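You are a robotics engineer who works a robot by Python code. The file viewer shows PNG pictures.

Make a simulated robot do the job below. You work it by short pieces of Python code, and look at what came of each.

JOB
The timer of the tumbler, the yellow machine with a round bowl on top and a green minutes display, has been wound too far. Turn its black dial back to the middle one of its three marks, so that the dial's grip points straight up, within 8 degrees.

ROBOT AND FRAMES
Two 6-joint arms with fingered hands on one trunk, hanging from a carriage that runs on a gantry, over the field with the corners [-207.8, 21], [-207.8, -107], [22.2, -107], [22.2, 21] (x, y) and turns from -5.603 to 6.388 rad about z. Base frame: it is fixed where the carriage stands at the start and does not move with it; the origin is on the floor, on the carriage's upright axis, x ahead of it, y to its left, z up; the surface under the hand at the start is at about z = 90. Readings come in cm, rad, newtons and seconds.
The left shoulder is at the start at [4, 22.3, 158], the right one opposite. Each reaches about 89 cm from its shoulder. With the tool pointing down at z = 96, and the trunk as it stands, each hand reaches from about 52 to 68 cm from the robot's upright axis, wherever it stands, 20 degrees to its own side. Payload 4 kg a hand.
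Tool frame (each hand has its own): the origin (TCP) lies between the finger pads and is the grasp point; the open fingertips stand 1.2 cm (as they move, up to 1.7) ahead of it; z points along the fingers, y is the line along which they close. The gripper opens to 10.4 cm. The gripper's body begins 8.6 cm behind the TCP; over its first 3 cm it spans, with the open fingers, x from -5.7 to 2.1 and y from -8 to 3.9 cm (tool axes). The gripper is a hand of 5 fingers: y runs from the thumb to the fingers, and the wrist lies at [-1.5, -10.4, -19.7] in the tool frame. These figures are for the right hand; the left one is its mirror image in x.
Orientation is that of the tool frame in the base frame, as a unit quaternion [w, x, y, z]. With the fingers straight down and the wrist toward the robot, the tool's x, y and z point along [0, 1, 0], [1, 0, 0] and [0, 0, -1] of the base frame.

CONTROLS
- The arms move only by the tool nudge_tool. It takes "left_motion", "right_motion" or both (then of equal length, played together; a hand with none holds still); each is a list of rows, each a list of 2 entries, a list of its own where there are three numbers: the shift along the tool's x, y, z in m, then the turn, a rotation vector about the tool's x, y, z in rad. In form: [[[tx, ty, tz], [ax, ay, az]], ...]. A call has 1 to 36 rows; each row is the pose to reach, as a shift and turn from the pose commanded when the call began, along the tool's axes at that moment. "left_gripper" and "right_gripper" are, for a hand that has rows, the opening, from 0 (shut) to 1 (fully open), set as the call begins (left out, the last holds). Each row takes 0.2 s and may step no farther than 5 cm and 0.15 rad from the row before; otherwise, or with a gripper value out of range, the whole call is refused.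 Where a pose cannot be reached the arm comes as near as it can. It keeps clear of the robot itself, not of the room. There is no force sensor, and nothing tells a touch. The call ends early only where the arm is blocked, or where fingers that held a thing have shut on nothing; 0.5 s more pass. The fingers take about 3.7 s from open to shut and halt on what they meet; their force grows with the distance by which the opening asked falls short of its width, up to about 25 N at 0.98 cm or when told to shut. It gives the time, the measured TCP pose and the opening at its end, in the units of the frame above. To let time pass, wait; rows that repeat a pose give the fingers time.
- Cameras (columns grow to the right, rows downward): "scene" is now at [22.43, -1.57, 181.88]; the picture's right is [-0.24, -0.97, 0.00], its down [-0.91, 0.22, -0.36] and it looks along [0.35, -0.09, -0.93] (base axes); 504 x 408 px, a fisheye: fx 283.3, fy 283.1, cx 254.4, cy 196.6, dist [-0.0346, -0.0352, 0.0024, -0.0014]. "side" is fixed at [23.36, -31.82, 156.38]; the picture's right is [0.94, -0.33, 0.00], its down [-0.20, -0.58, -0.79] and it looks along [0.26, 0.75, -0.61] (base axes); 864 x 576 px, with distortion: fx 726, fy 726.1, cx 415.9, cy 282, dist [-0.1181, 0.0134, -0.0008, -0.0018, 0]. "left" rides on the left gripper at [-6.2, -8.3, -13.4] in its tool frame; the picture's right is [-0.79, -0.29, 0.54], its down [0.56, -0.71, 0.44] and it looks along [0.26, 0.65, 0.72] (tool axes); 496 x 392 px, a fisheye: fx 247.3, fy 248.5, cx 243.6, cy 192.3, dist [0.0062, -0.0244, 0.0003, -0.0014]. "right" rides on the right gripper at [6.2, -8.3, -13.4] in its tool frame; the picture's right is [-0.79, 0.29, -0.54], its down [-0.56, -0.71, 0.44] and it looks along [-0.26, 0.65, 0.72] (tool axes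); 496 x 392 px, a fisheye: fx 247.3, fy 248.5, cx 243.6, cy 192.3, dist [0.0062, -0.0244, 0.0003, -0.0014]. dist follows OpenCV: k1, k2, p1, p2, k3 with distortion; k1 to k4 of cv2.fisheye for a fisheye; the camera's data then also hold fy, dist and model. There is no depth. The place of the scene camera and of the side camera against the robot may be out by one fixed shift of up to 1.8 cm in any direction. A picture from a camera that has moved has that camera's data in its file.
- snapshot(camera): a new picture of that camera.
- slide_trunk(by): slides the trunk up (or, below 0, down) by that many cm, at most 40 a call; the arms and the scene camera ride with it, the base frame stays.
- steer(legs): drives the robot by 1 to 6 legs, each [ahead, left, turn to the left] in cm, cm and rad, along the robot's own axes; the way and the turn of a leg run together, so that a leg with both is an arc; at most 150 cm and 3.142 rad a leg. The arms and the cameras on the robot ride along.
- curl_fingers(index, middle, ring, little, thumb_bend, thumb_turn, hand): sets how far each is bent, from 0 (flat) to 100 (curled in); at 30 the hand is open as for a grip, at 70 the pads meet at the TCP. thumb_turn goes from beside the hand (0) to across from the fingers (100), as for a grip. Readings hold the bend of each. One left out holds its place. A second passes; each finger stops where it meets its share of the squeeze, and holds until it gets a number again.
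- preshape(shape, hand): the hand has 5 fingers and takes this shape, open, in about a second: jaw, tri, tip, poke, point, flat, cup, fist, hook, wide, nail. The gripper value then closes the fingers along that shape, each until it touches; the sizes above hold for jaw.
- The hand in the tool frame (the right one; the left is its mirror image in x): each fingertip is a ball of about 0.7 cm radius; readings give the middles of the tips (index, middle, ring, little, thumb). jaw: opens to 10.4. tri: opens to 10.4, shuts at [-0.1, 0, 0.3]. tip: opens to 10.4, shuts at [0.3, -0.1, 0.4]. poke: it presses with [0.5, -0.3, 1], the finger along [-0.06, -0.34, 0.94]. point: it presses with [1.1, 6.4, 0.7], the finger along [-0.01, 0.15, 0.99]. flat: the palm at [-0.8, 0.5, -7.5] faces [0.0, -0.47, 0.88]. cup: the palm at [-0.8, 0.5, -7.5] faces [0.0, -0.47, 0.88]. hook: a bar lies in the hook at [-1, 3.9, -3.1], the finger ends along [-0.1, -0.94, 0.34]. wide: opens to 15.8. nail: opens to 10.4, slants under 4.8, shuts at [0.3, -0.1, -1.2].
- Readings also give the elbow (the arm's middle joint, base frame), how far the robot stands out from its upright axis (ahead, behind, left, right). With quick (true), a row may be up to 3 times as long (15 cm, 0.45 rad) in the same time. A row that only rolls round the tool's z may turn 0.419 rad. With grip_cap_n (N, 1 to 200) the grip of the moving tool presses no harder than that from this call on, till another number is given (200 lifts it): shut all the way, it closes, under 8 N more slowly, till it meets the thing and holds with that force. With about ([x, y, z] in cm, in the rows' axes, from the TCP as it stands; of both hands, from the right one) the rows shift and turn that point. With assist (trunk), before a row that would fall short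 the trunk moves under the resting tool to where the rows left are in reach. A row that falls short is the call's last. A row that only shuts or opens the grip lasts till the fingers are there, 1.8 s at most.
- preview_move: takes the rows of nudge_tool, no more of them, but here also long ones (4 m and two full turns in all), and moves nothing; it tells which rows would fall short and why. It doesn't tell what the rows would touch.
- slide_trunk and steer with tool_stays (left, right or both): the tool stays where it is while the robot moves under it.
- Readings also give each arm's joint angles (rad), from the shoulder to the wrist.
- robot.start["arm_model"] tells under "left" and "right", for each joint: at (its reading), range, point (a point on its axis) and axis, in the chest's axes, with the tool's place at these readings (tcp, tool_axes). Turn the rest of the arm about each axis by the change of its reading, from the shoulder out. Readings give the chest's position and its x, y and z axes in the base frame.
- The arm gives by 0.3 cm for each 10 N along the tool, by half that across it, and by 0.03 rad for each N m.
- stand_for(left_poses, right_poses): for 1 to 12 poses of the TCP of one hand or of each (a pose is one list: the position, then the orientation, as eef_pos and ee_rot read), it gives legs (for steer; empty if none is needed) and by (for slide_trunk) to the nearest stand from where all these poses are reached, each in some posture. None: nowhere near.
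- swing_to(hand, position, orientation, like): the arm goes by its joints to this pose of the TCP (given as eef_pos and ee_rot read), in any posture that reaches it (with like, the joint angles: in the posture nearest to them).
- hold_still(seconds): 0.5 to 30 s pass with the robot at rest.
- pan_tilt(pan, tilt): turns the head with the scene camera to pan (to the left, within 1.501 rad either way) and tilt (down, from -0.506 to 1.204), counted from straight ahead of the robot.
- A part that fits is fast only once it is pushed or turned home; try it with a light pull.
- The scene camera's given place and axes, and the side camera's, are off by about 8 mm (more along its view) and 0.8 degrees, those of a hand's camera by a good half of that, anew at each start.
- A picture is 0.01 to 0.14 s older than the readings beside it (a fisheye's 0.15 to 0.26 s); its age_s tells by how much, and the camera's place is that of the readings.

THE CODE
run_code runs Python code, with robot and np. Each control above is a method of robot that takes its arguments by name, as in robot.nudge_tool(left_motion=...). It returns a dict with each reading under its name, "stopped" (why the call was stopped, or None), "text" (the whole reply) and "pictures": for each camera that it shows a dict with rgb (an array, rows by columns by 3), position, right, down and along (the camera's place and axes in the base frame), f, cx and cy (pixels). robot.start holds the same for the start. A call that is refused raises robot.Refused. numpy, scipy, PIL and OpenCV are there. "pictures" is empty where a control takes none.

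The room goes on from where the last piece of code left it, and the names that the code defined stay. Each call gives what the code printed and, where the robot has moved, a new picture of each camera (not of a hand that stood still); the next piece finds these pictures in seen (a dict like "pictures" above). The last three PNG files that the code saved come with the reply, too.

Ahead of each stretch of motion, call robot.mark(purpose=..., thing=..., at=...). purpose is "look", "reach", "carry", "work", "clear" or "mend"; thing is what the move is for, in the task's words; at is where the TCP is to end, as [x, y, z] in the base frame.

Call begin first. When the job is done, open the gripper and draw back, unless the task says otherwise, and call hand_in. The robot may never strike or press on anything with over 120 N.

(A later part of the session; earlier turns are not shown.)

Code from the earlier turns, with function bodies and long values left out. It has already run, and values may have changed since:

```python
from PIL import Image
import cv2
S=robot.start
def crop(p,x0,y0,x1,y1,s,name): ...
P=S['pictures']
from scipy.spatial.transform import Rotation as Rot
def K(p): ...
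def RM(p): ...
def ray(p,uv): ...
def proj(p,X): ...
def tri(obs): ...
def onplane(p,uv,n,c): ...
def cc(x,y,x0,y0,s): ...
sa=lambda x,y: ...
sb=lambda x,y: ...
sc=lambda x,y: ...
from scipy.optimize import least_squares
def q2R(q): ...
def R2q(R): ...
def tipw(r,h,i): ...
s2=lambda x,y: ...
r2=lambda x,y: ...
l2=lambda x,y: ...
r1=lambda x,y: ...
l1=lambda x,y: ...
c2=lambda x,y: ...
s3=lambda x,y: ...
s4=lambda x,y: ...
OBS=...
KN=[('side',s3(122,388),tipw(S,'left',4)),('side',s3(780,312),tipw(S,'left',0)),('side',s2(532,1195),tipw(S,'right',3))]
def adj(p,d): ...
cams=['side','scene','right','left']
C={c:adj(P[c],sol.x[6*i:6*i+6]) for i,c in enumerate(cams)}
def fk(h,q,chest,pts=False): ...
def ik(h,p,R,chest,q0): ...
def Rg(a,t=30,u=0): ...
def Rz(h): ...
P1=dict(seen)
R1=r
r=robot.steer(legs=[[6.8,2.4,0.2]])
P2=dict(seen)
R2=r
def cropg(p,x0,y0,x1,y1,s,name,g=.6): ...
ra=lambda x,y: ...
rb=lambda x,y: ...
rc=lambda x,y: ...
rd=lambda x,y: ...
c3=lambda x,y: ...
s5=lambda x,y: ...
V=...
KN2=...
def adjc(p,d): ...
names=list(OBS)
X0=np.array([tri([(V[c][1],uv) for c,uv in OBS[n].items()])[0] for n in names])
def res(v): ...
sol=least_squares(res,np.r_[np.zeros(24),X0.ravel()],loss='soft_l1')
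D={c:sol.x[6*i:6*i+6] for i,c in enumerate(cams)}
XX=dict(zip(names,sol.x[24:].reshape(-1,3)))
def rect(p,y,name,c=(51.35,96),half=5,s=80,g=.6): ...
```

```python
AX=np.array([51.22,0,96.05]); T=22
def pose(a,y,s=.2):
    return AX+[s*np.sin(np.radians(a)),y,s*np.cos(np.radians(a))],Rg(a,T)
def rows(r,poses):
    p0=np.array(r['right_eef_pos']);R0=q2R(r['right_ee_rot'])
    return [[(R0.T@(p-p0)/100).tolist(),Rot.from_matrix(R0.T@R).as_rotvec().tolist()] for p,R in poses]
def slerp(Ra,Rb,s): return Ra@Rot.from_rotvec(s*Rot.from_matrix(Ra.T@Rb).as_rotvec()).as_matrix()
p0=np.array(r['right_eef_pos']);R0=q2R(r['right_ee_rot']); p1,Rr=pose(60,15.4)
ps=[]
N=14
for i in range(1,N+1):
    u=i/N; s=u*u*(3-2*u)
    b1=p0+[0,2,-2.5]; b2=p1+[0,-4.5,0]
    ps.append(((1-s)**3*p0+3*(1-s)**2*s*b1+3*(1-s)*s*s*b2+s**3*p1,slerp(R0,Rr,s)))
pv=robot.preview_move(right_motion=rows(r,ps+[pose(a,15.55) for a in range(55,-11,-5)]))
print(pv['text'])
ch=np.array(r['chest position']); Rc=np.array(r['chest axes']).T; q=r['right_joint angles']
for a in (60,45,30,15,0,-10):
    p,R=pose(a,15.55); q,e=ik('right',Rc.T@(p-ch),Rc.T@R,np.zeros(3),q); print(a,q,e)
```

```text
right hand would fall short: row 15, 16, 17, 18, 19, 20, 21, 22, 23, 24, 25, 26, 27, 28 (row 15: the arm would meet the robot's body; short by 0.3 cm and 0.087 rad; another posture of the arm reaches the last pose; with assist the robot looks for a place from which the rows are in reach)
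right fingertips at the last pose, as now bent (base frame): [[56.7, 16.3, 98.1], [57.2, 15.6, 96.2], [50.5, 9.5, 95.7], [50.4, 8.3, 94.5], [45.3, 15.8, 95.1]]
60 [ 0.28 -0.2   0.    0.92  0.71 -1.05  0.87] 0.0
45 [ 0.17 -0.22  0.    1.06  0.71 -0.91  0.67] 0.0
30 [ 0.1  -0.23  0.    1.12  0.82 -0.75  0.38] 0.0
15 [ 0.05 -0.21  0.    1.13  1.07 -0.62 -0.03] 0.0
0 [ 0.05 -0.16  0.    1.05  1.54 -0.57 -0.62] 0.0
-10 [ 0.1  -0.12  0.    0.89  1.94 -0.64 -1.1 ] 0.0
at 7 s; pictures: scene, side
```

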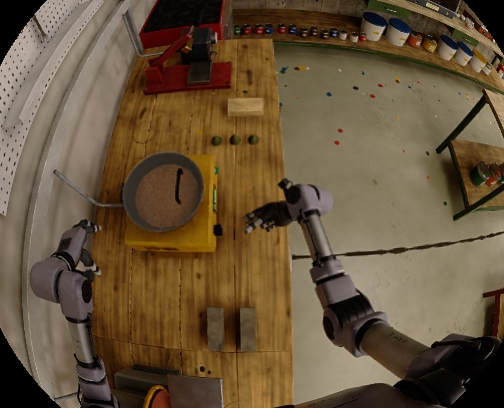

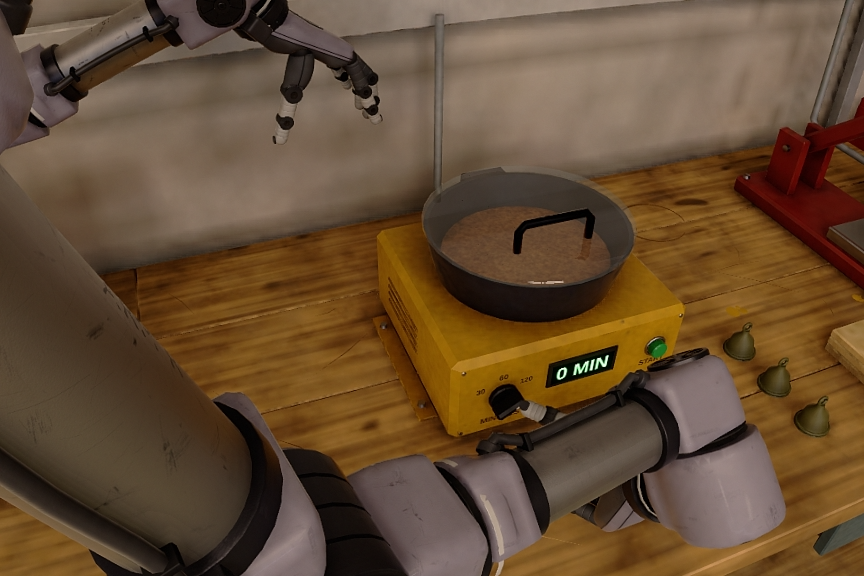

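```python
h0=np.arctan2(Rc[1,0],Rc[0,0]); c0=np.r_[ch[:2],0]
def emu(ps,cx,cy,h):
    M=Rz(h0-h); return [(M@(p-[cx,cy,0])+c0,M@R) for p,R in ps]
seq=[pose(60,9),pose(60,15.55)]+[pose(a,15.55) for a in range(55,-11,-5)]+[pose(0,15.55),(pose(0,8)[0]+[0,0,2],Rg(0,T))]
for cx,cy,hh in [(6.5,3.1,.3),(6.5,3.1,.35),(6.5,3.1,.4),(5,4,.3),(6.5,0,.4),(6.5,-2,.5),(3,3,.3)]:
    pv=robot.preview_move(right_motion=rows(r,emu(seq,cx,cy,hh)))
    print(cx,cy,hh,'left little',Rz(hh)@(tipw(S,'left',3))+[cx,cy,0],'right rides to',Rz(hh-h0)@(p0-c0)+[cx,cy,0]); print('  ',pv['text'].split('\n')[0][:200])
    q=r['right_joint angles']
    for a in (60,30,15,0):
        p,R=pose(a,15.55); q,e=ik('right',Rz(hh).T@(p-[cx,cy,ch[2]]),Rz(hh).T@R,np.zeros(3),q); print('   ',a,q,e)
```

```text
6.5 3.1 0.3 left little [ 39.32  55.58 119.91] right rides to [ 50.73  11.6  100.58]
   every row is in reach
    60 [ 0.2  -0.13  0.    1.05  0.75 -1.05  0.94] 0.0
    30 [ 0.04 -0.17  0.    1.21  0.84 -0.72  0.45] 0.0
    15 [-0.   -0.16  0.    1.21  1.1  -0.57  0.04] 0.0
    0 [-0.   -0.1   0.    1.13  1.61 -0.52 -0.6 ] 0.0
6.5 3.1 0.35 left little [ 36.65  57.16 119.91] right rides to [ 50.25  13.8  100.58]
   every row is in reach
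    60 [ 0.16 -0.1   0.    1.11  0.78 -1.04  0.97] 0.0
    30 [ 0.   -0.14  0.    1.26  0.86 -0.7   0.49] 0.0
    15 [-0.03 -0.13  0.    1.25  1.12 -0.54  0.07] 0.0
    0 [-0.03 -0.07  0.    1.17  1.66 -0.49 -0.59] 0.0
6.5 3.1 0.4 left little [ 33.91  58.6  119.91] right rides to [ 49.66  15.97 100.58]
   every row is in reach
    60 [ 0.12 -0.06  0.    1.17  0.81 -1.03  1.01] 0.0
    30 [-0.03 -0.11  0.    1.3   0.88 -0.67  0.53] 0.0
    15 [-0.07 -0.1   0.    1.29  1.14 -0.51  0.1 ] 0.0
    0 [-0.06 -0.04  0.    1.21  1.71 -0.46 -0.59] 0.0
5 4 0.3 left little [ 37.82  56.48 119.91] right rides to [ 49.23  12.5  100.58]
   every row is in reach
    60 [ 0.24 -0.11  0.    1.    0.79 -1.05  0.92] 0.0
    30 [ 0.07 -0.14  0.    1.18  0.88 -0.72  0.45] 0.0
    15 [ 0.03 -0.13  0.    1.18  1.13 -0.58  0.04] 0.0
    0 [ 0.03 -0.08  0.    1.1   1.64 -0.53 -0.59] 0.0
6.5 0 0.4 left little [ 33.91  55.5  119.91] right rides to [ 49.66  12.87 100.58]
   every row is in reach
    60 [ 0.17 -0.11  0.    1.1   0.76 -1.    1.01] 0.0
    30 [ 0.01 -0.16  0.    1.24  0.82 -0.64  0.53] 0.0
    15 [-0.02 -0.15  0.    1.24  1.09 -0.49  0.09] 0.0
    0 [-0.02 -0.09  0.    1.15  1.69 -0.44 -0.63] 0.0
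6.5 -2 0.5 left little [ 28.24  55.96 119.91] right rides to [ 48.16  15.12 100.58]
   every row is in reach
    60 [ 0.12 -0.08  0.    1.17  0.78 -0.95  1.08] 0.0
    30 [-0.02 -0.14  0.    1.28  0.8  -0.58  0.62] 0.0
    15 [-0.05 -0.13  0.    1.27  1.08 -0.41  0.17] 0.0
    0 [-0.05 -0.06  0.    1.18  1.81 -0.36 -0.68] 0.0
3 3 0.3 left little [ 35.82  55.48 119.91] right rides to [ 47.23  11.5  100.58]
   every row is in reach
    60 [ 0.33 -0.1   0.    0.87  0.81 -1.02  0.89] 0.0
    30 [ 0.15 -0.14  0.    1.09  0.89 -0.7   0.44] 0.0
    15 [ 0.1  -0.13  0.    1.1   1.15 -0.57  0.02] 0.0
    0 [ 0.11 -0.08  0.    1.    1.67 -0.53 -0.63] 0.0
at 7 s; pictures: scene, side
```

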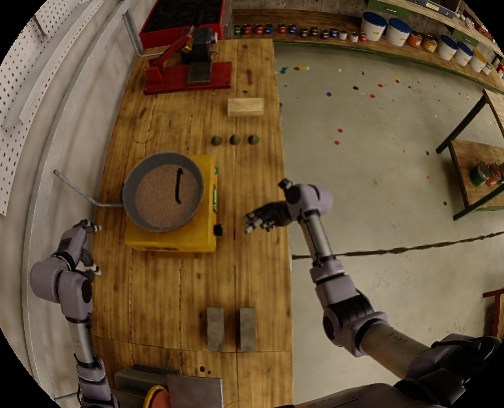

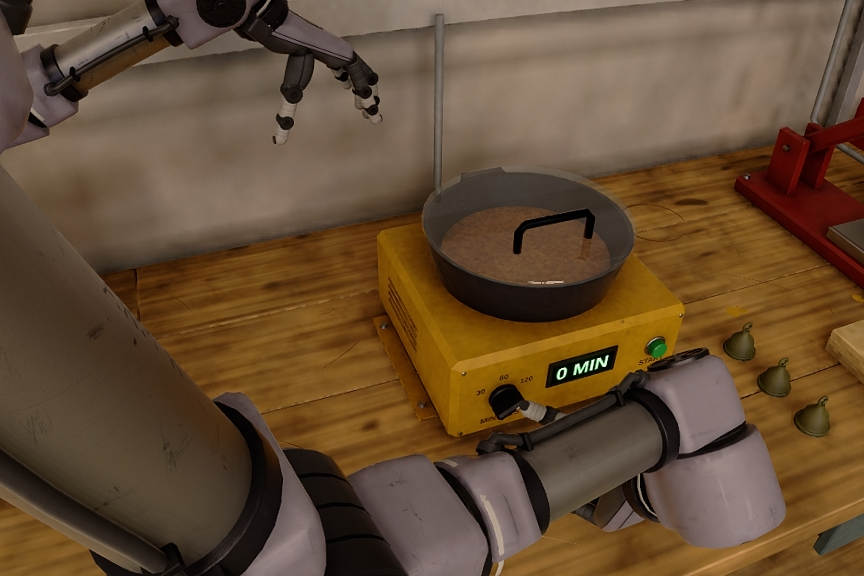

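```python
robot.mark(purpose='reach',thing='black dial of the tumbler',at=[51.4,15.5,96.15])
r=robot.steer(legs=[[0,0,0.1]])
print(r['text'])
p0=np.array(r['right_eef_pos']);R0=q2R(r['right_ee_rot']); p1,Rr=pose(60,15.35)
ps=[]
N=12
for i in range(1,N+1):
    u=i/N; s=u*u*(3-2*u)
    b1=p0+[0.2,0.3,-2.2]; b2=p1+[0,-2.6,0]
    ps.append(((1-s)**3*p0+3*(1-s)**2*s*b1+3*(1-s)*s*s*b2+s**3*p1,slerp(R0,Rr,s)))
    w=max(3.6,10.4-2.8*max(0,.2*i-.2)); p,R=ps[-1]
    print(i,p,round(w,1),'mid',p+R@[-1,w/2+.7,.8],'idx',p+R@[.9,w/2+.7,.8])
pv=robot.preview_move(right_motion=rows(r,ps+[pose(a,15.55) for a in range(55,-11,-5)]))
print(pv['text'])
```

```text
t: 7.9
left_eef_pos: [35.38, 48.74, 118.06]
left_ee_rot: [0.0, 0.591, 0.806, 0.001]
left_width: 10.37
left_shape: jaw
left_bend: [30.0, 30.0, 30.0, 30.0, 30.0, 98.0]
left_fingertips: [[-1.09, 5.79, 0.33], [1.01, 5.93, 0.37], [3.11, 5.92, -0.03], [5.48, 5.55, -1.76], [0.07, -5.84, 0.17]]
left_joint angles: [-0.202, 0.476, 0.0, 2.238, 0.318, -1.342, 0.295]
left_elbow: [-4.24, 39.67, 127.29]
right_eef_pos: [50.68, 11.71, 100.68]
right_ee_rot: [-0.611, 0.687, 0.391, -0.032]
right_width: 10.41
right_shape: tri
right_bend: [30.0, 30.0, 95.0, 96.0, 30.0, 98.0]
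right_fingertips: [[1.15, 5.83, 0.32], [-0.95, 5.92, 0.35], [-2.55, -0.67, -5.44], [-4.13, -1.0, -6.22], [-0.07, -5.93, 0.2]]
right_joint angles: [0.192, -0.086, 0.0, 1.257, 0.688, -1.374, 0.927]
right_elbow: [25.46, -11.3, 125.01]
trunk travel left (down, up): [-75.3, 4.7]
robot x, y, heading: [6.57, 3.08, 0.304]
stands out: [50.9, 9.4, 45.2, 28.3]
chest position: [6.5, 3.09, 157.93]
chest axes: [[0.954, 0.2998, 0.0], [-0.2998, 0.954, -0.0001], [0.0, 0.0001, 1.0]]
head pan, tilt: [-0.241, 1.201]
1 [ 50.69  11.73 100.55] 10.4 mid [52.52 12.12 94.81] idx [53.84 13.21 95.64]
2 [ 50.73  11.78 100.19] 9.8 mid [52.43 12.16 94.69] idx [53.76 13.23 95.52]
3 [50.79 11.89 99.65] 9.3 mid [52.35 12.25 94.4 ] idx [53.71 13.29 95.23]
4 [50.88 12.06 98.99] 8.7 mid [52.31 12.41 93.98] idx [53.69 13.41 94.82]
5 [50.99 12.31 98.27] 8.2 mid [52.29 12.66 93.51] idx [53.69 13.61 94.36]
6 [51.11 12.67 97.59] 7.6 mid [52.27 13.01 93.07] idx [53.7  13.92 93.93]
7 [51.22 13.13 97.01] 7.0 mid [52.24 13.47 92.73] idx [53.7  14.34 93.6 ]
8 [51.3  13.68 96.58] 6.5 mid [52.2  14.03 92.55] idx [53.68 14.84 93.42]
9 [51.36 14.26 96.31] 5.9 mid [52.12 14.61 92.52] idx [53.62 15.39 93.4 ]
10 [51.39 14.8  96.19] 5.4 mid [52.01 15.16 92.65] idx [53.52 15.9  93.52]
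11 [51.39 15.2  96.15] 4.8 mid [51.88 15.56 92.85] idx [53.4  16.28 93.73]
12 [51.39 15.35 96.15] 4.2 mid [51.74 15.72 93.09] idx [53.27 16.43 93.98]
every row is in reach
right fingertips at the last pose, as now bent (base frame): [[56.7, 16.4, 98.0], [57.2, 15.7, 96.1], [50.5, 9.6, 95.6], [50.5, 8.3, 94.4], [45.3, 15.8, 95.0]]
at 8 s; pictures: scene, right, left, side
```

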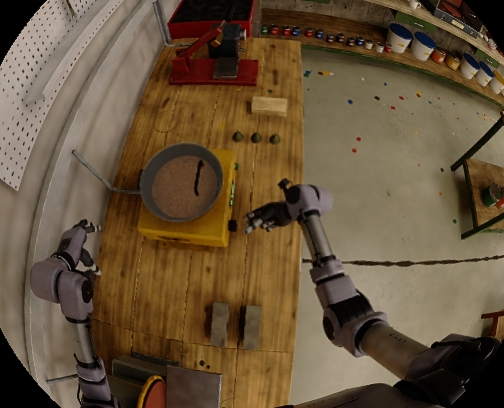

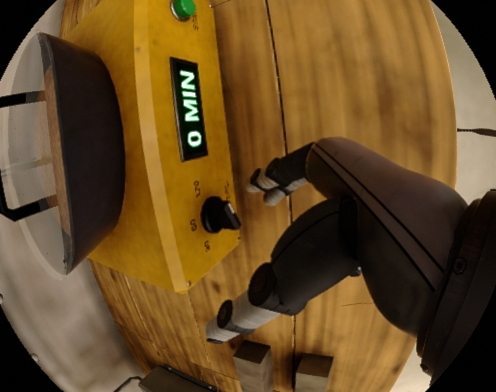

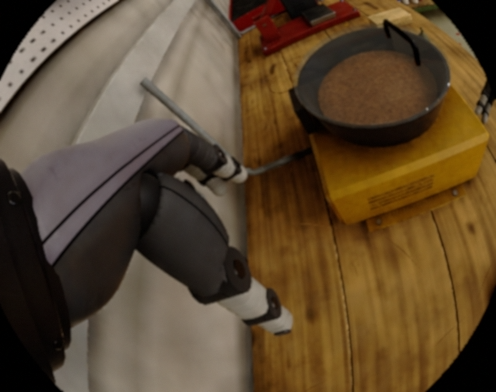

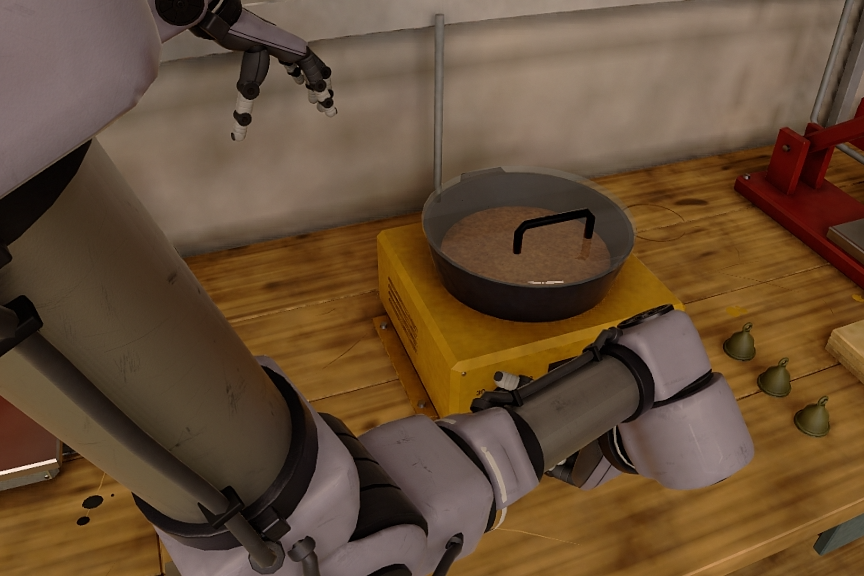

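```python
P3=dict(seen); R3=r
r=robot.nudge_tool(right_motion=rows(r,ps),right_gripper=0.33)
print('\n'.join(l for l in r['text'].split('\n') if not l.startswith('left')))
p=robot.snapshot(camera='right')['pictures']['right']; P4=p
cropg(p,185,180,305,300,8,'a.png')
pa=adjc(p,D['right'])
for n in ('white','w0','e0','m60','m120','scrTL'): print(n,(proj(pa,XX[n])[0]-[185,180]+.5)*8)
for i in (0,1,4): print(i,tipw(r,'right',i),(proj(pa,tipw(r,'right',i))[0]-[185,180]+.5)*8)
cropg(robot.snapshot(camera='scene')['pictures']['scene'],210,195,290,255,12,'b.png')
```

```text
t: 10.6
right_eef_pos: [51.4, 15.39, 95.94]
right_ee_rot: [-0.637, 0.704, 0.309, 0.052]
right_width: 3.52
right_shape: tri
right_bend: [57.0, 57.0, 95.0, 96.0, 55.0, 100.0]
right_fingertips: [[0.85, 2.41, 0.42], [-0.97, 2.37, 0.4], [-2.55, -0.67, -5.44], [-4.13, -0.98, -6.0], [-0.07, -2.49, 0.16]]
right_joint angles: [0.202, -0.126, 0.0, 1.045, 0.77, -1.042, 0.93]
right_elbow: [25.0, -10.0, 124.87]
right joints allow a turn about the tool's z of: [0.873, -0.698]
trunk travel left (down, up): [-75.3, 4.7]
robot x, y, heading: [6.57, 3.08, 0.304]
stands out: [50.7, 9.4, 45.2, 28.5]
chest position: [6.49, 3.09, 157.93]
chest axes: [[0.954, 0.2997, -0.0001], [-0.2997, 0.954, 0.0], [0.0001, 0.0001, 1.0]]
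head pan, tilt: [-0.241, 1.201]
white [459.61 450.6 ]
w0 [533.18 530.3 ]
e0 [612.27 672.59]
m60 [139.57 726.74]
m120 [123.19 356.16]
scrTL [ 190.55 1299.47]
0 [53.16 16.1  94.18] [487.96 291.25]
1 [51.68 15.41 93.36] [635.81 393.49]
4 [50.04 15.51 98.03] [433.7  802.01]
at 11 s; pictures: scene, right, side, a.png, b.png
```

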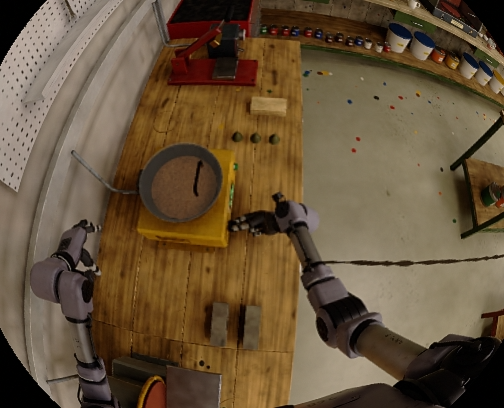

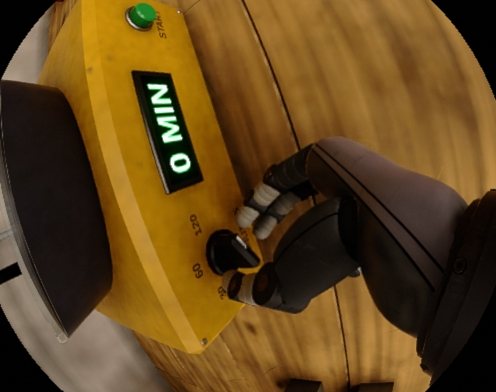

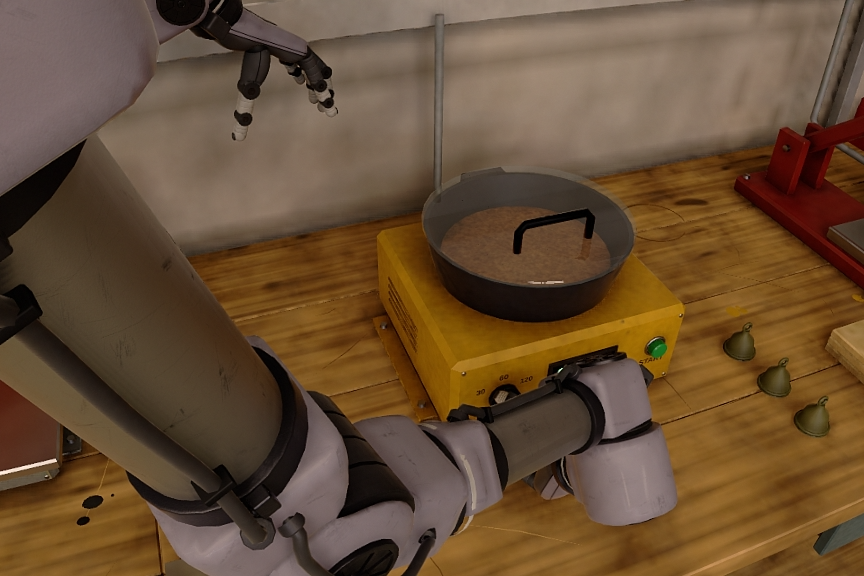

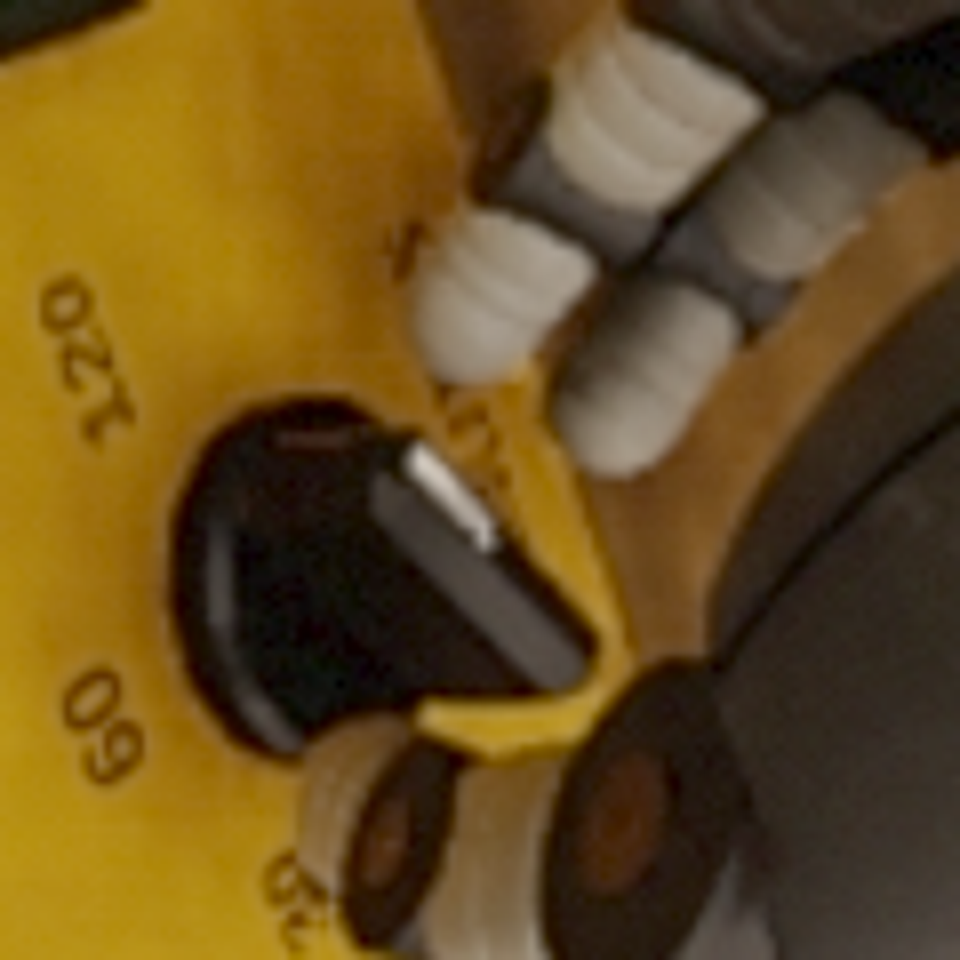

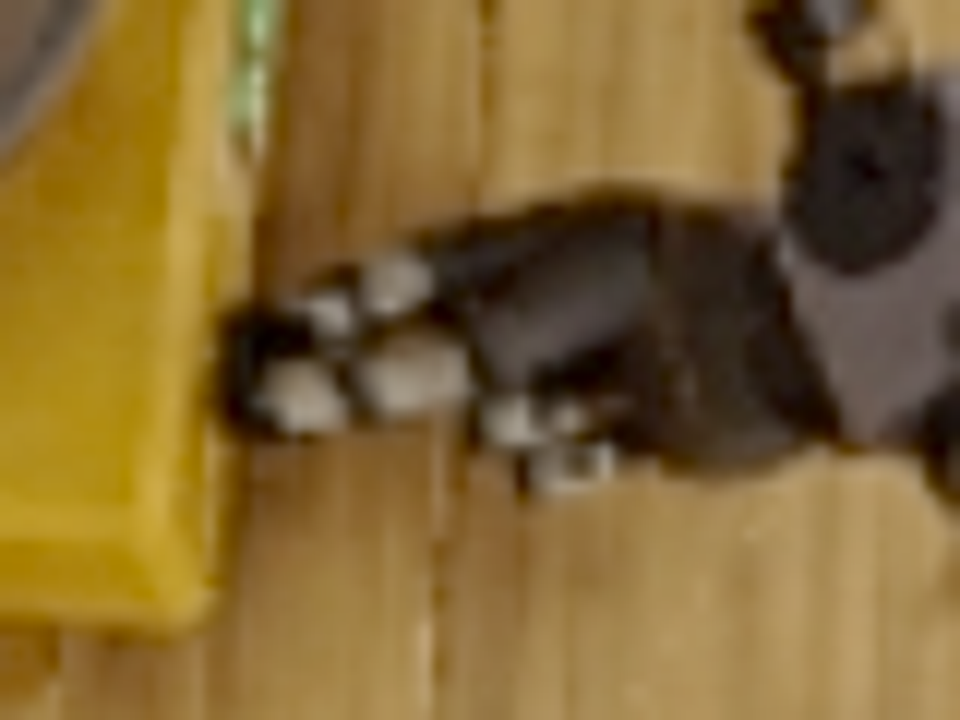

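```python
R4=r; re=lambda x,y:cc(x,y,185,180,8)
V['r4']=('right',P4)
OBS['white']['r4']=re(413,453); OBS['w0']['r4']=re(492,540); OBS['e0']['r4']=re(570,678); OBS['m60']['r4']=re(105,727); OBS['m120']['r4']=re(85,358); OBS['scrTL']['r4']=(204.3,341.5)
KN2+= [('r4',re(478,320),tipw(r,'right',0)),('r4',re(615,418),tipw(r,'right',1)),('r4',re(385,800),tipw(r,'right',4))]
sol=least_squares(res,sol.x,loss='soft_l1')
print(sol.cost); print(sol.x[:24].reshape(4,6)*[1,1,1,57,57,57]); print(sol.fun[-13:])
D={c:sol.x[6*i:6*i+6] for i,c in enumerate(cams)}
XX=dict(zip(names,sol.x[24:].reshape(-1,3)))
for n in names[5:]: print(n,XX[n])
```

```text
46.109391782085055
[[ 0.31  0.64  0.9  -0.07  0.19  0.4 ]
 [-0.06 -0.39  1.18 -0.31 -0.07 -1.15]
 [-0.46 -0.33 -0.21  0.35  0.63  0.03]
 [-0.22  0.09  0.02 -0.22 -0.08 -0.03]]
[-0.49 -0.57 -0.13 -0.67  0.32  0.46 -0.1  -1.88  0.86 -1.48  2.5   0.7
 -0.76]
btn [71.68 17.41 96.36]
scrTR [ 74.55  18.52 100.27]
dispTR [66.24 18.65 97.97]
flscr [44.05 24.44 90.47]
foot [ 55.72  25.98 108.97]
corner [152.08  -5.39  89.58]
white [52.69 15.14 96.92]
w0 [51.63 15.16 96.3 ]
e0 [49.83 15.48 95.46]
m60 [51.2  17.86 98.74]
m30 [48.52 17.86 97.37]
m120 [54.05 17.84 97.43]
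scrTL [ 46.42  18.   100.76]
scrBL [46.45 18.01 91.18]
scrBR [74.74 18.72 90.15]
dispBL [56.75 17.73 95.24]
at 11 s; pictures: none, as the robot has not moved
```

```python
def rowsc(cmd,poses):
    p0,R0=cmd
    return [[(R0.T@(p-p0)/100).tolist(),Rot.from_matrix(R0.T@R).as_rotvec().tolist()] for p,R in poses]
def show(r): print('\n'.join(l for l in r['text'].split('\n') if not l.startswith(('left','chest','head','trunk','stands'))), '\nstopped',r['stopped'])
cmd=ps[-1]
AX=np.array([51.26,0,96.1])
g=pose(60,15.7)
r=robot.nudge_tool(right_motion=rowsc(cmd,[g,g]),right_gripper=0,grip_cap_n=20); cmd=g
show(r)
p=robot.snapshot(camera='right')['pictures']['right']; P5=p; R5=r
cropg(p,185,180,305,300,8,'a.png')
for i in (0,1,4): print(i,tipw(r,'right',i))
```

```text
t: 11.5
right_eef_pos: [51.51, 15.85, 96.04]
right_ee_rot: [-0.636, 0.704, 0.31, 0.051]
right_width: 1.71
right_shape: tri
right_bend: [63.0, 65.0, 95.0, 96.0, 63.0, 100.0]
right_fingertips: [[0.77, 1.64, 0.41], [-1.05, 1.35, 0.45], [-2.55, -0.67, -5.44], [-4.13, -0.98, -6.0], [0.02, -1.68, 0.33]]
right_joint angles: [0.208, -0.133, 0.0, 1.038, 0.763, -1.038, 0.932]
right_elbow: [25.09, -9.79, 125.36]
right joints allow a turn about the tool's z of: [0.698, -0.698]
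robot x, y, heading: [6.57, 3.08, 0.304] 
stopped None
0 [52.82 16.52 94.91]
1 [51.2  15.88 94.3 ]
4 [50.58 16.16 97.44]
at 12 s; pictures: scene, right, side, a.png
```

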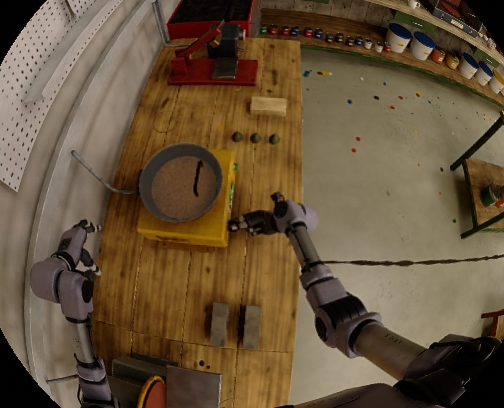

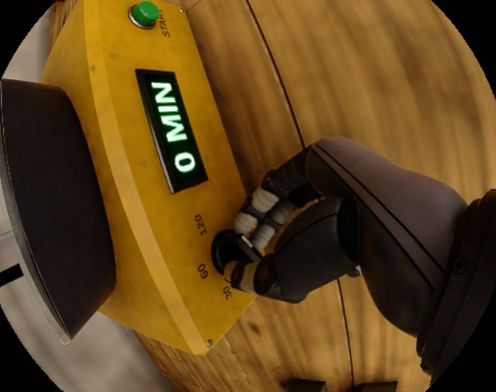

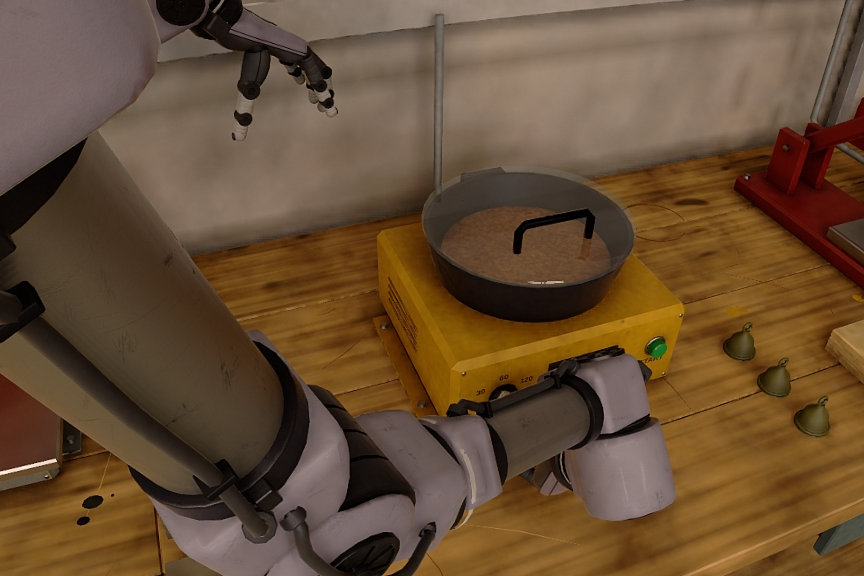

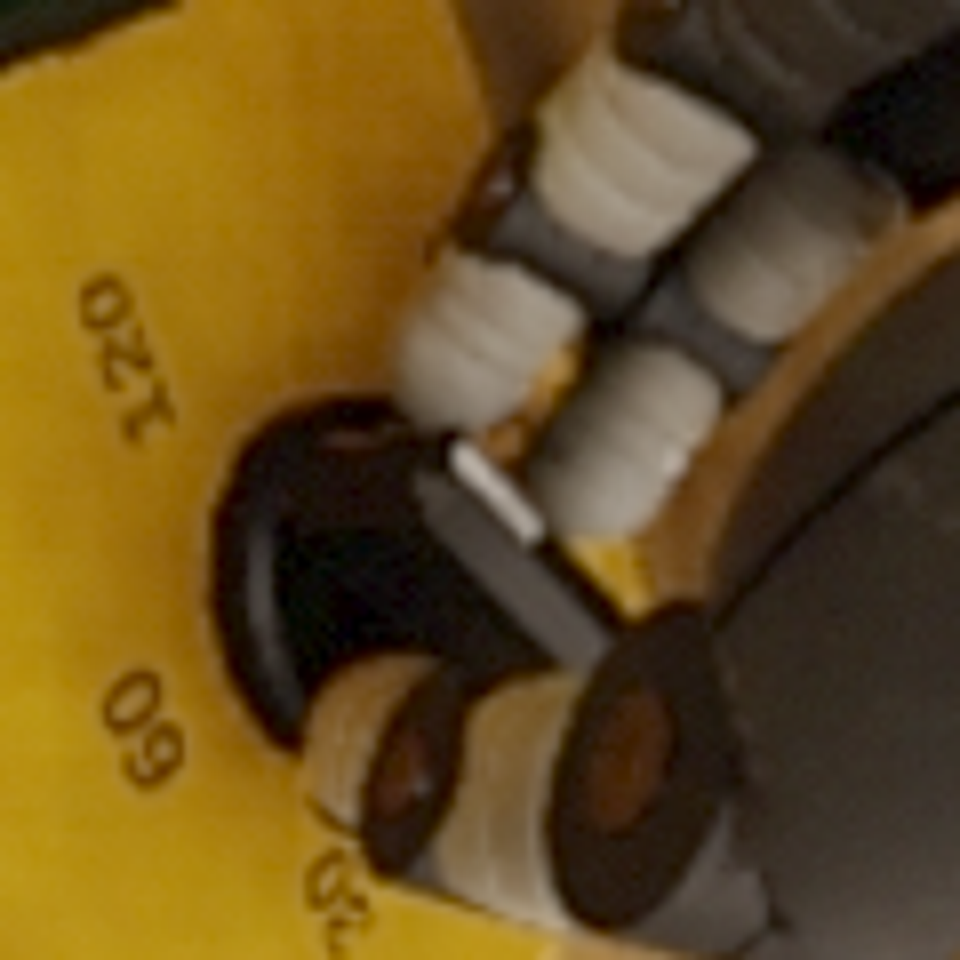

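```python
r=robot.snapshot(camera='right'); print(r['text']); p=r['pictures']['right']
cropg(p,185,180,305,300,8,'a.png')
```

```text
taken
at 12 s; pictures: a.png
```

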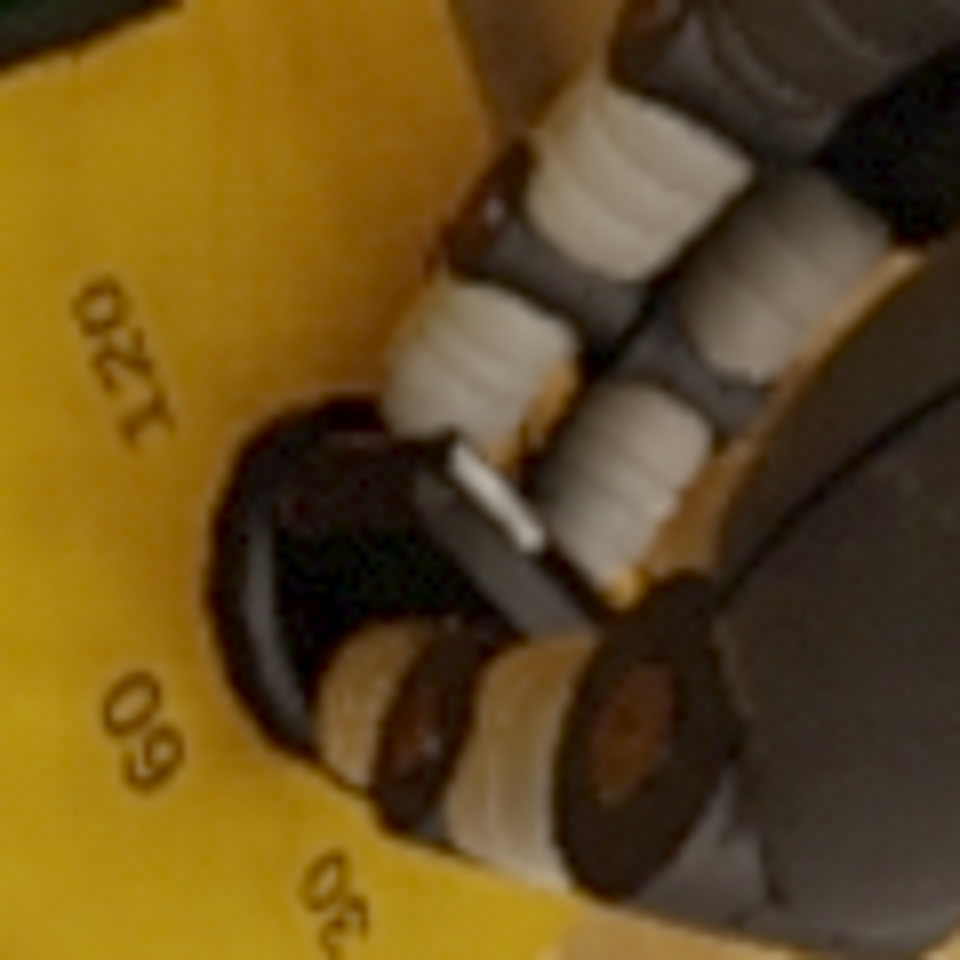

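```python
P6=p
robot.mark(purpose='work',thing='black dial of the tumbler',at=[float(v) for v in pose(0,15.7)[0]])
us=np.arange(1,15)/14; aa=60*(1-us*us*(3-2*us))
ps=[pose(a,15.7) for a in aa]
r=robot.nudge_tool(right_motion=rowsc(cmd,ps)); cmd=ps[-1]
show(r); print(cmd[0],R2q(cmd[1]))
p=robot.snapshot(camera='right')['pictures']['right']; P7=p; R7=r
cropg(p,185,180,305,300,8,'a.png')
rect(adjc(p,D['right']),15.15,'b.png',c=(51.26,96.1))
```

```text
t: 14.9
right_eef_pos: [51.38, 15.72, 96.23]
right_ee_rot: [-0.395, 0.587, 0.584, 0.397]
right_width: 0.66
right_shape: tri
right_bend: [64.0, 70.0, 100.0, 100.0, 67.0, 100.0]
right_fingertips: [[0.77, 1.39, 0.27], [-1.07, 0.72, 0.41], [-2.71, -0.34, -6.56], [-4.32, -0.8, -7.06], [0.12, -1.0, 0.23]]
right_joint angles: [0.002, -0.103, 0.0, 1.121, 1.635, -0.511, -0.614]
right_elbow: [18.96, -12.83, 123.92]
right joints allow a turn about the tool's z of: [0.0, 0.0]
robot x, y, heading: [6.57, 3.08, 0.304] 
stopped None
[51.26 15.7  96.3 ] [-0.39540909403555957, 0.5862180894121043, 0.5862180894121043, 0.39540909403555957]
at 15 s; pictures: scene, right, side, a.png, b.png
```

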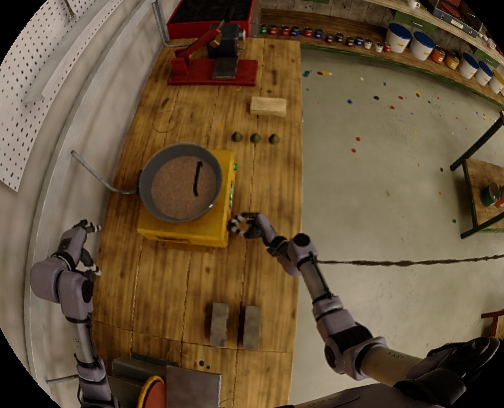

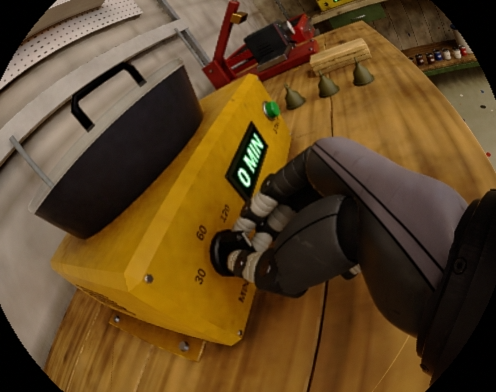

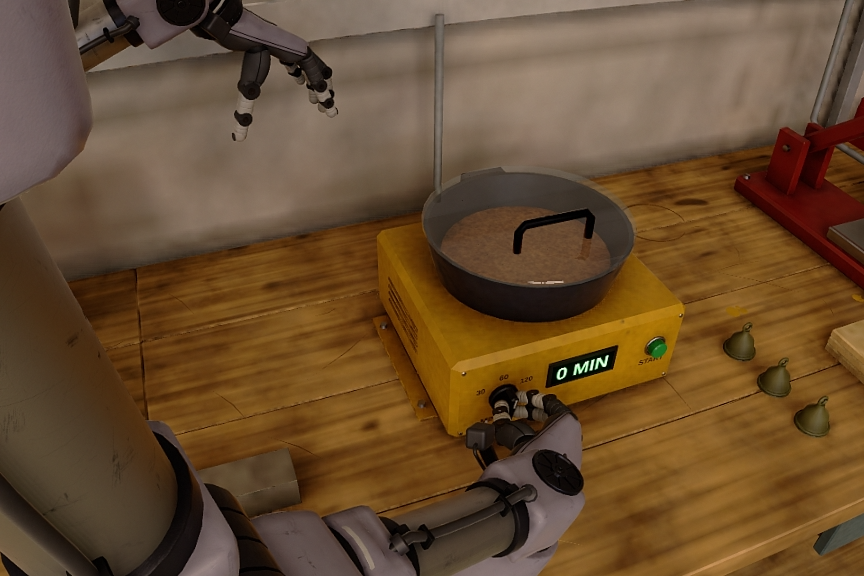

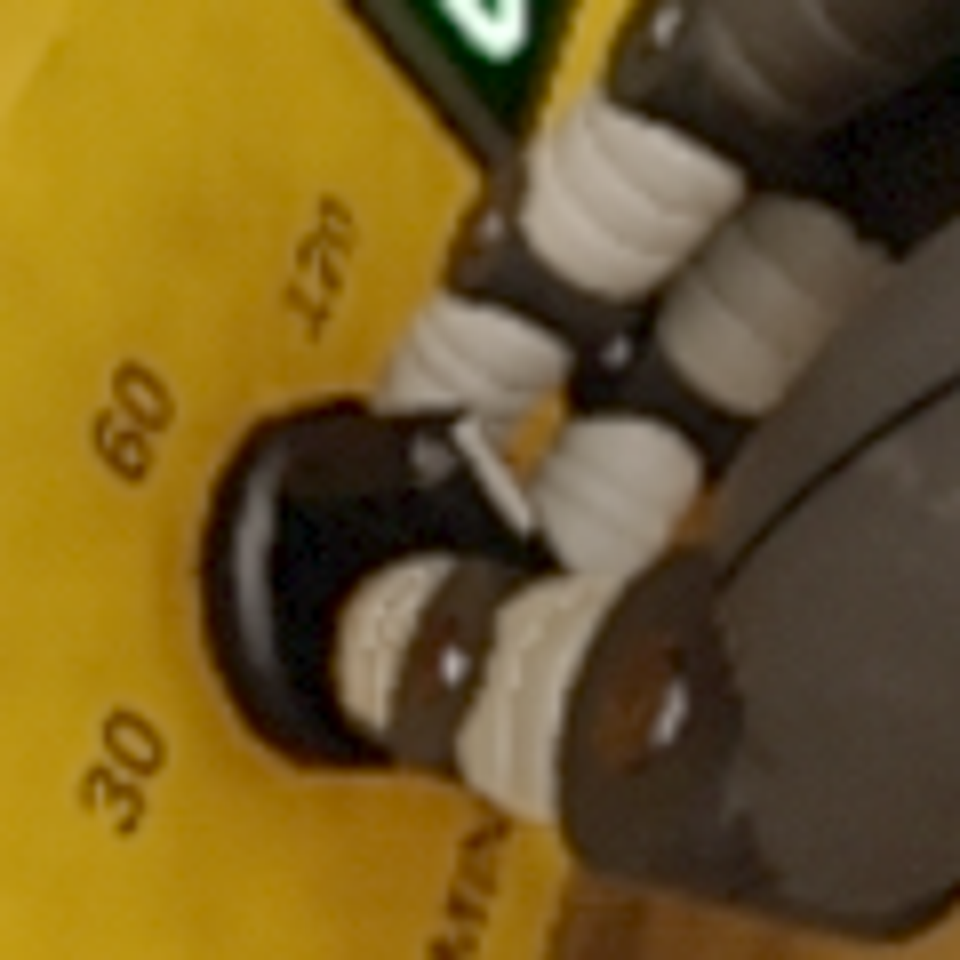

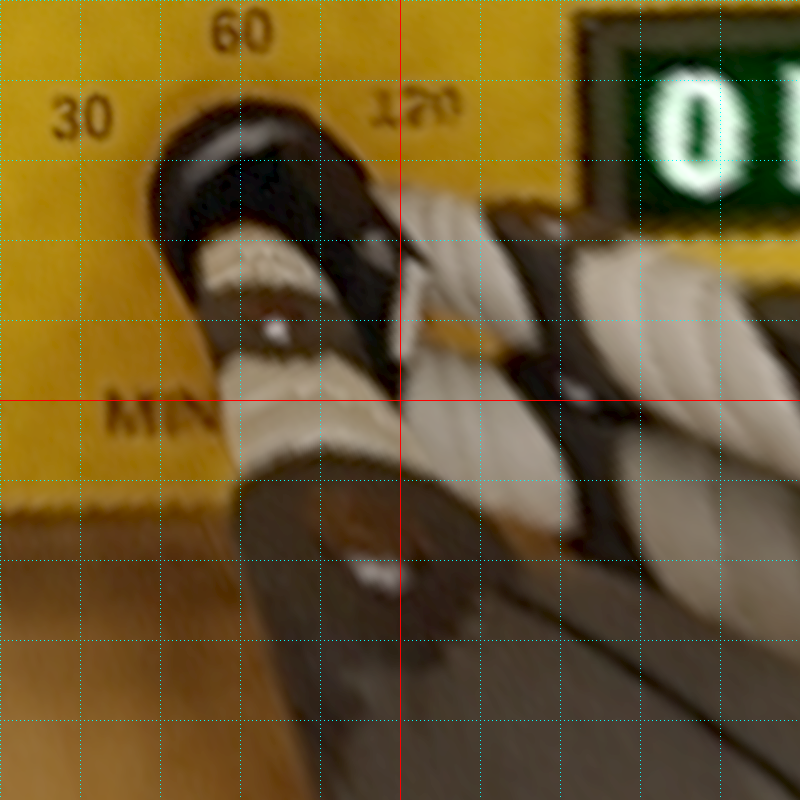

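```python
pr=robot.snapshot(camera='right')['pictures']['right']; psd=robot.snapshot(camera='side')['pictures']['side']
rect(adjc(pr,D['right']),15.15,'a.png',c=(51.26,96.6),half=2,s=200,g=.5)
rect(adjc(psd,D['side']),15.15,'b.png',c=(51.26,96.6),half=2,s=200,g=.5)
rect(adjc(P4,D['right']),15.15,'c.png',c=(51.26,96.6),half=2,s=200,g=.5)
```

```text
at 15 s; pictures: a.png, b.png, c.png
```

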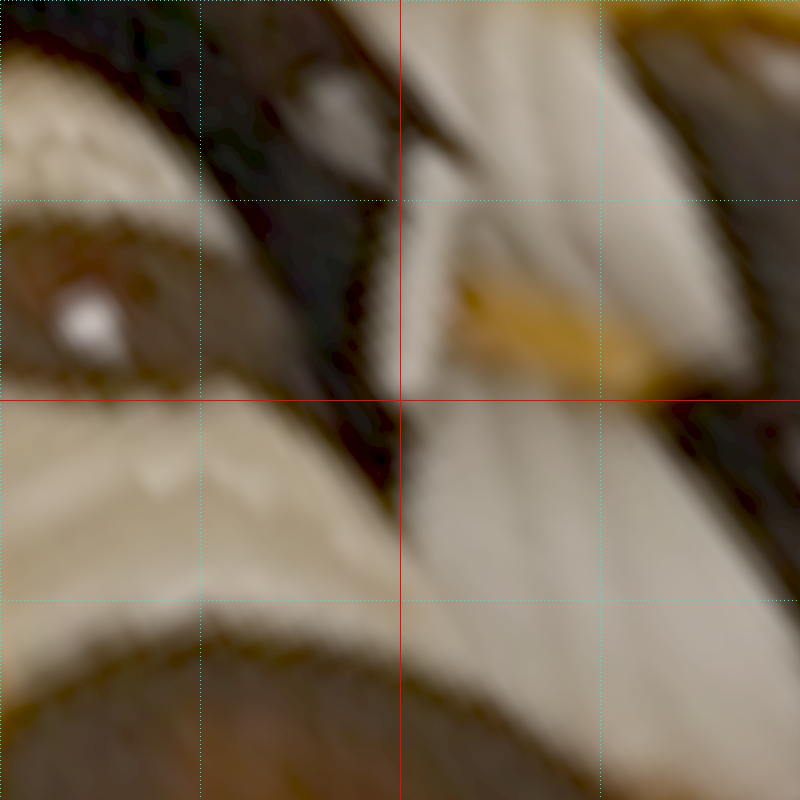

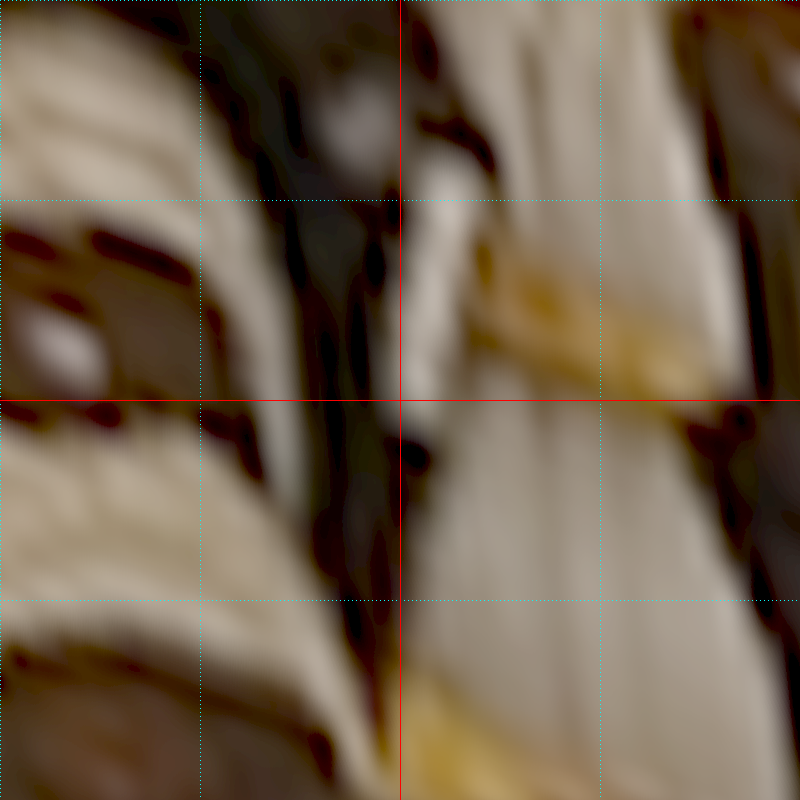

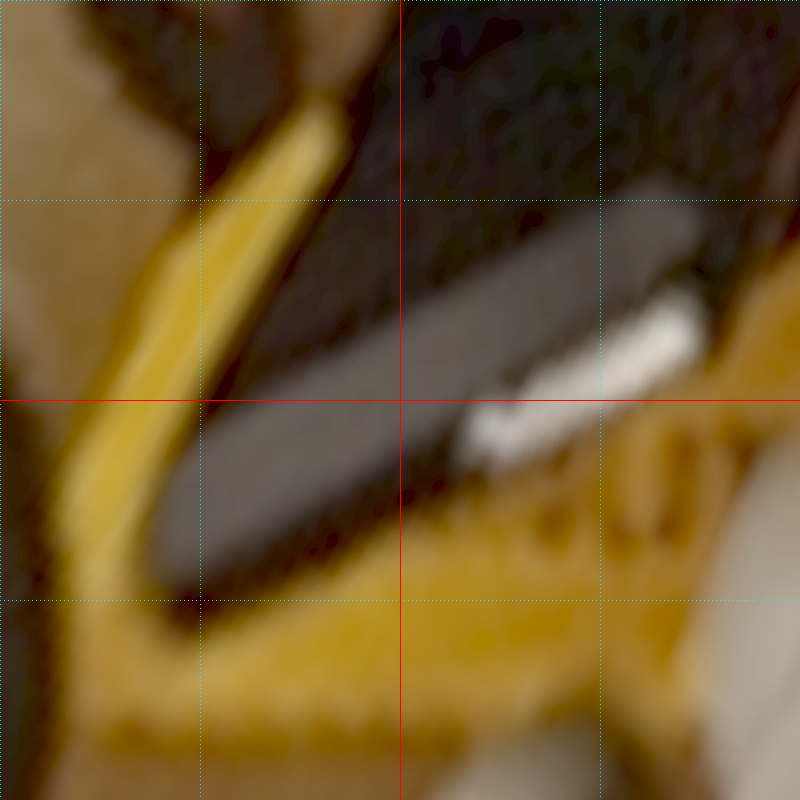

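```python
ps=[pose(a,15.7) for a in (-2,-5,-8,-10)]
pv=robot.preview_move(right_motion=rowsc(cmd,ps)); print(pv['text'])
if pv['text'].startswith('every'):
    r=robot.nudge_tool(right_motion=rowsc(cmd,ps)); cmd=ps[-1]
    show(r); print(cmd[0],R2q(cmd[1]))
    pr=robot.snapshot(camera='right')['pictures']['right']; psd=robot.snapshot(camera='side')['pictures']['side']
    rect(adjc(pr,D['right']),15.15,'a.png',c=(51.26,96.6),half=2,s=200,g=.5)
    rect(adjc(psd,D['side']),15.15,'b.png',c=(51.26,96.6),half=2,s=200,g=.5)
```

```text
every row is in reach
right fingertips at the last pose, as now bent (base frame): [[52.5, 16.4, 96.9], [52.1, 15.8, 95.2], [50.8, 8.7, 96.1], [50.7, 7.7, 94.7], [50.2, 16.0, 96.0]]
t: 15.9
right_eef_pos: [51.33, 15.72, 96.24]
right_ee_rot: [-0.343, 0.55, 0.617, 0.446]
right_width: 0.66
right_shape: tri
right_bend: [64.0, 70.0, 100.0, 100.0, 67.0, 100.0]
right_fingertips: [[0.77, 1.39, 0.27], [-1.07, 0.72, 0.41], [-2.71, -0.34, -6.56], [-4.26, -0.67, -7.01], [0.12, -1.0, 0.23]]
right_joint angles: [0.042, -0.059, 0.0, 0.967, 2.059, -0.597, -1.127]
right_elbow: [20.48, -13.67, 123.72]
right joints allow a turn about the tool's z of: [0.0, -0.175]
robot x, y, heading: [6.57, 3.08, 0.304] 
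stopped None
[51.23 15.7  96.3 ] [-0.3428121700606599, 0.5495251793179634, 0.618449525877659, 0.44499671605030994]
at 16 s; pictures: scene, right, side, a.png, b.png
```

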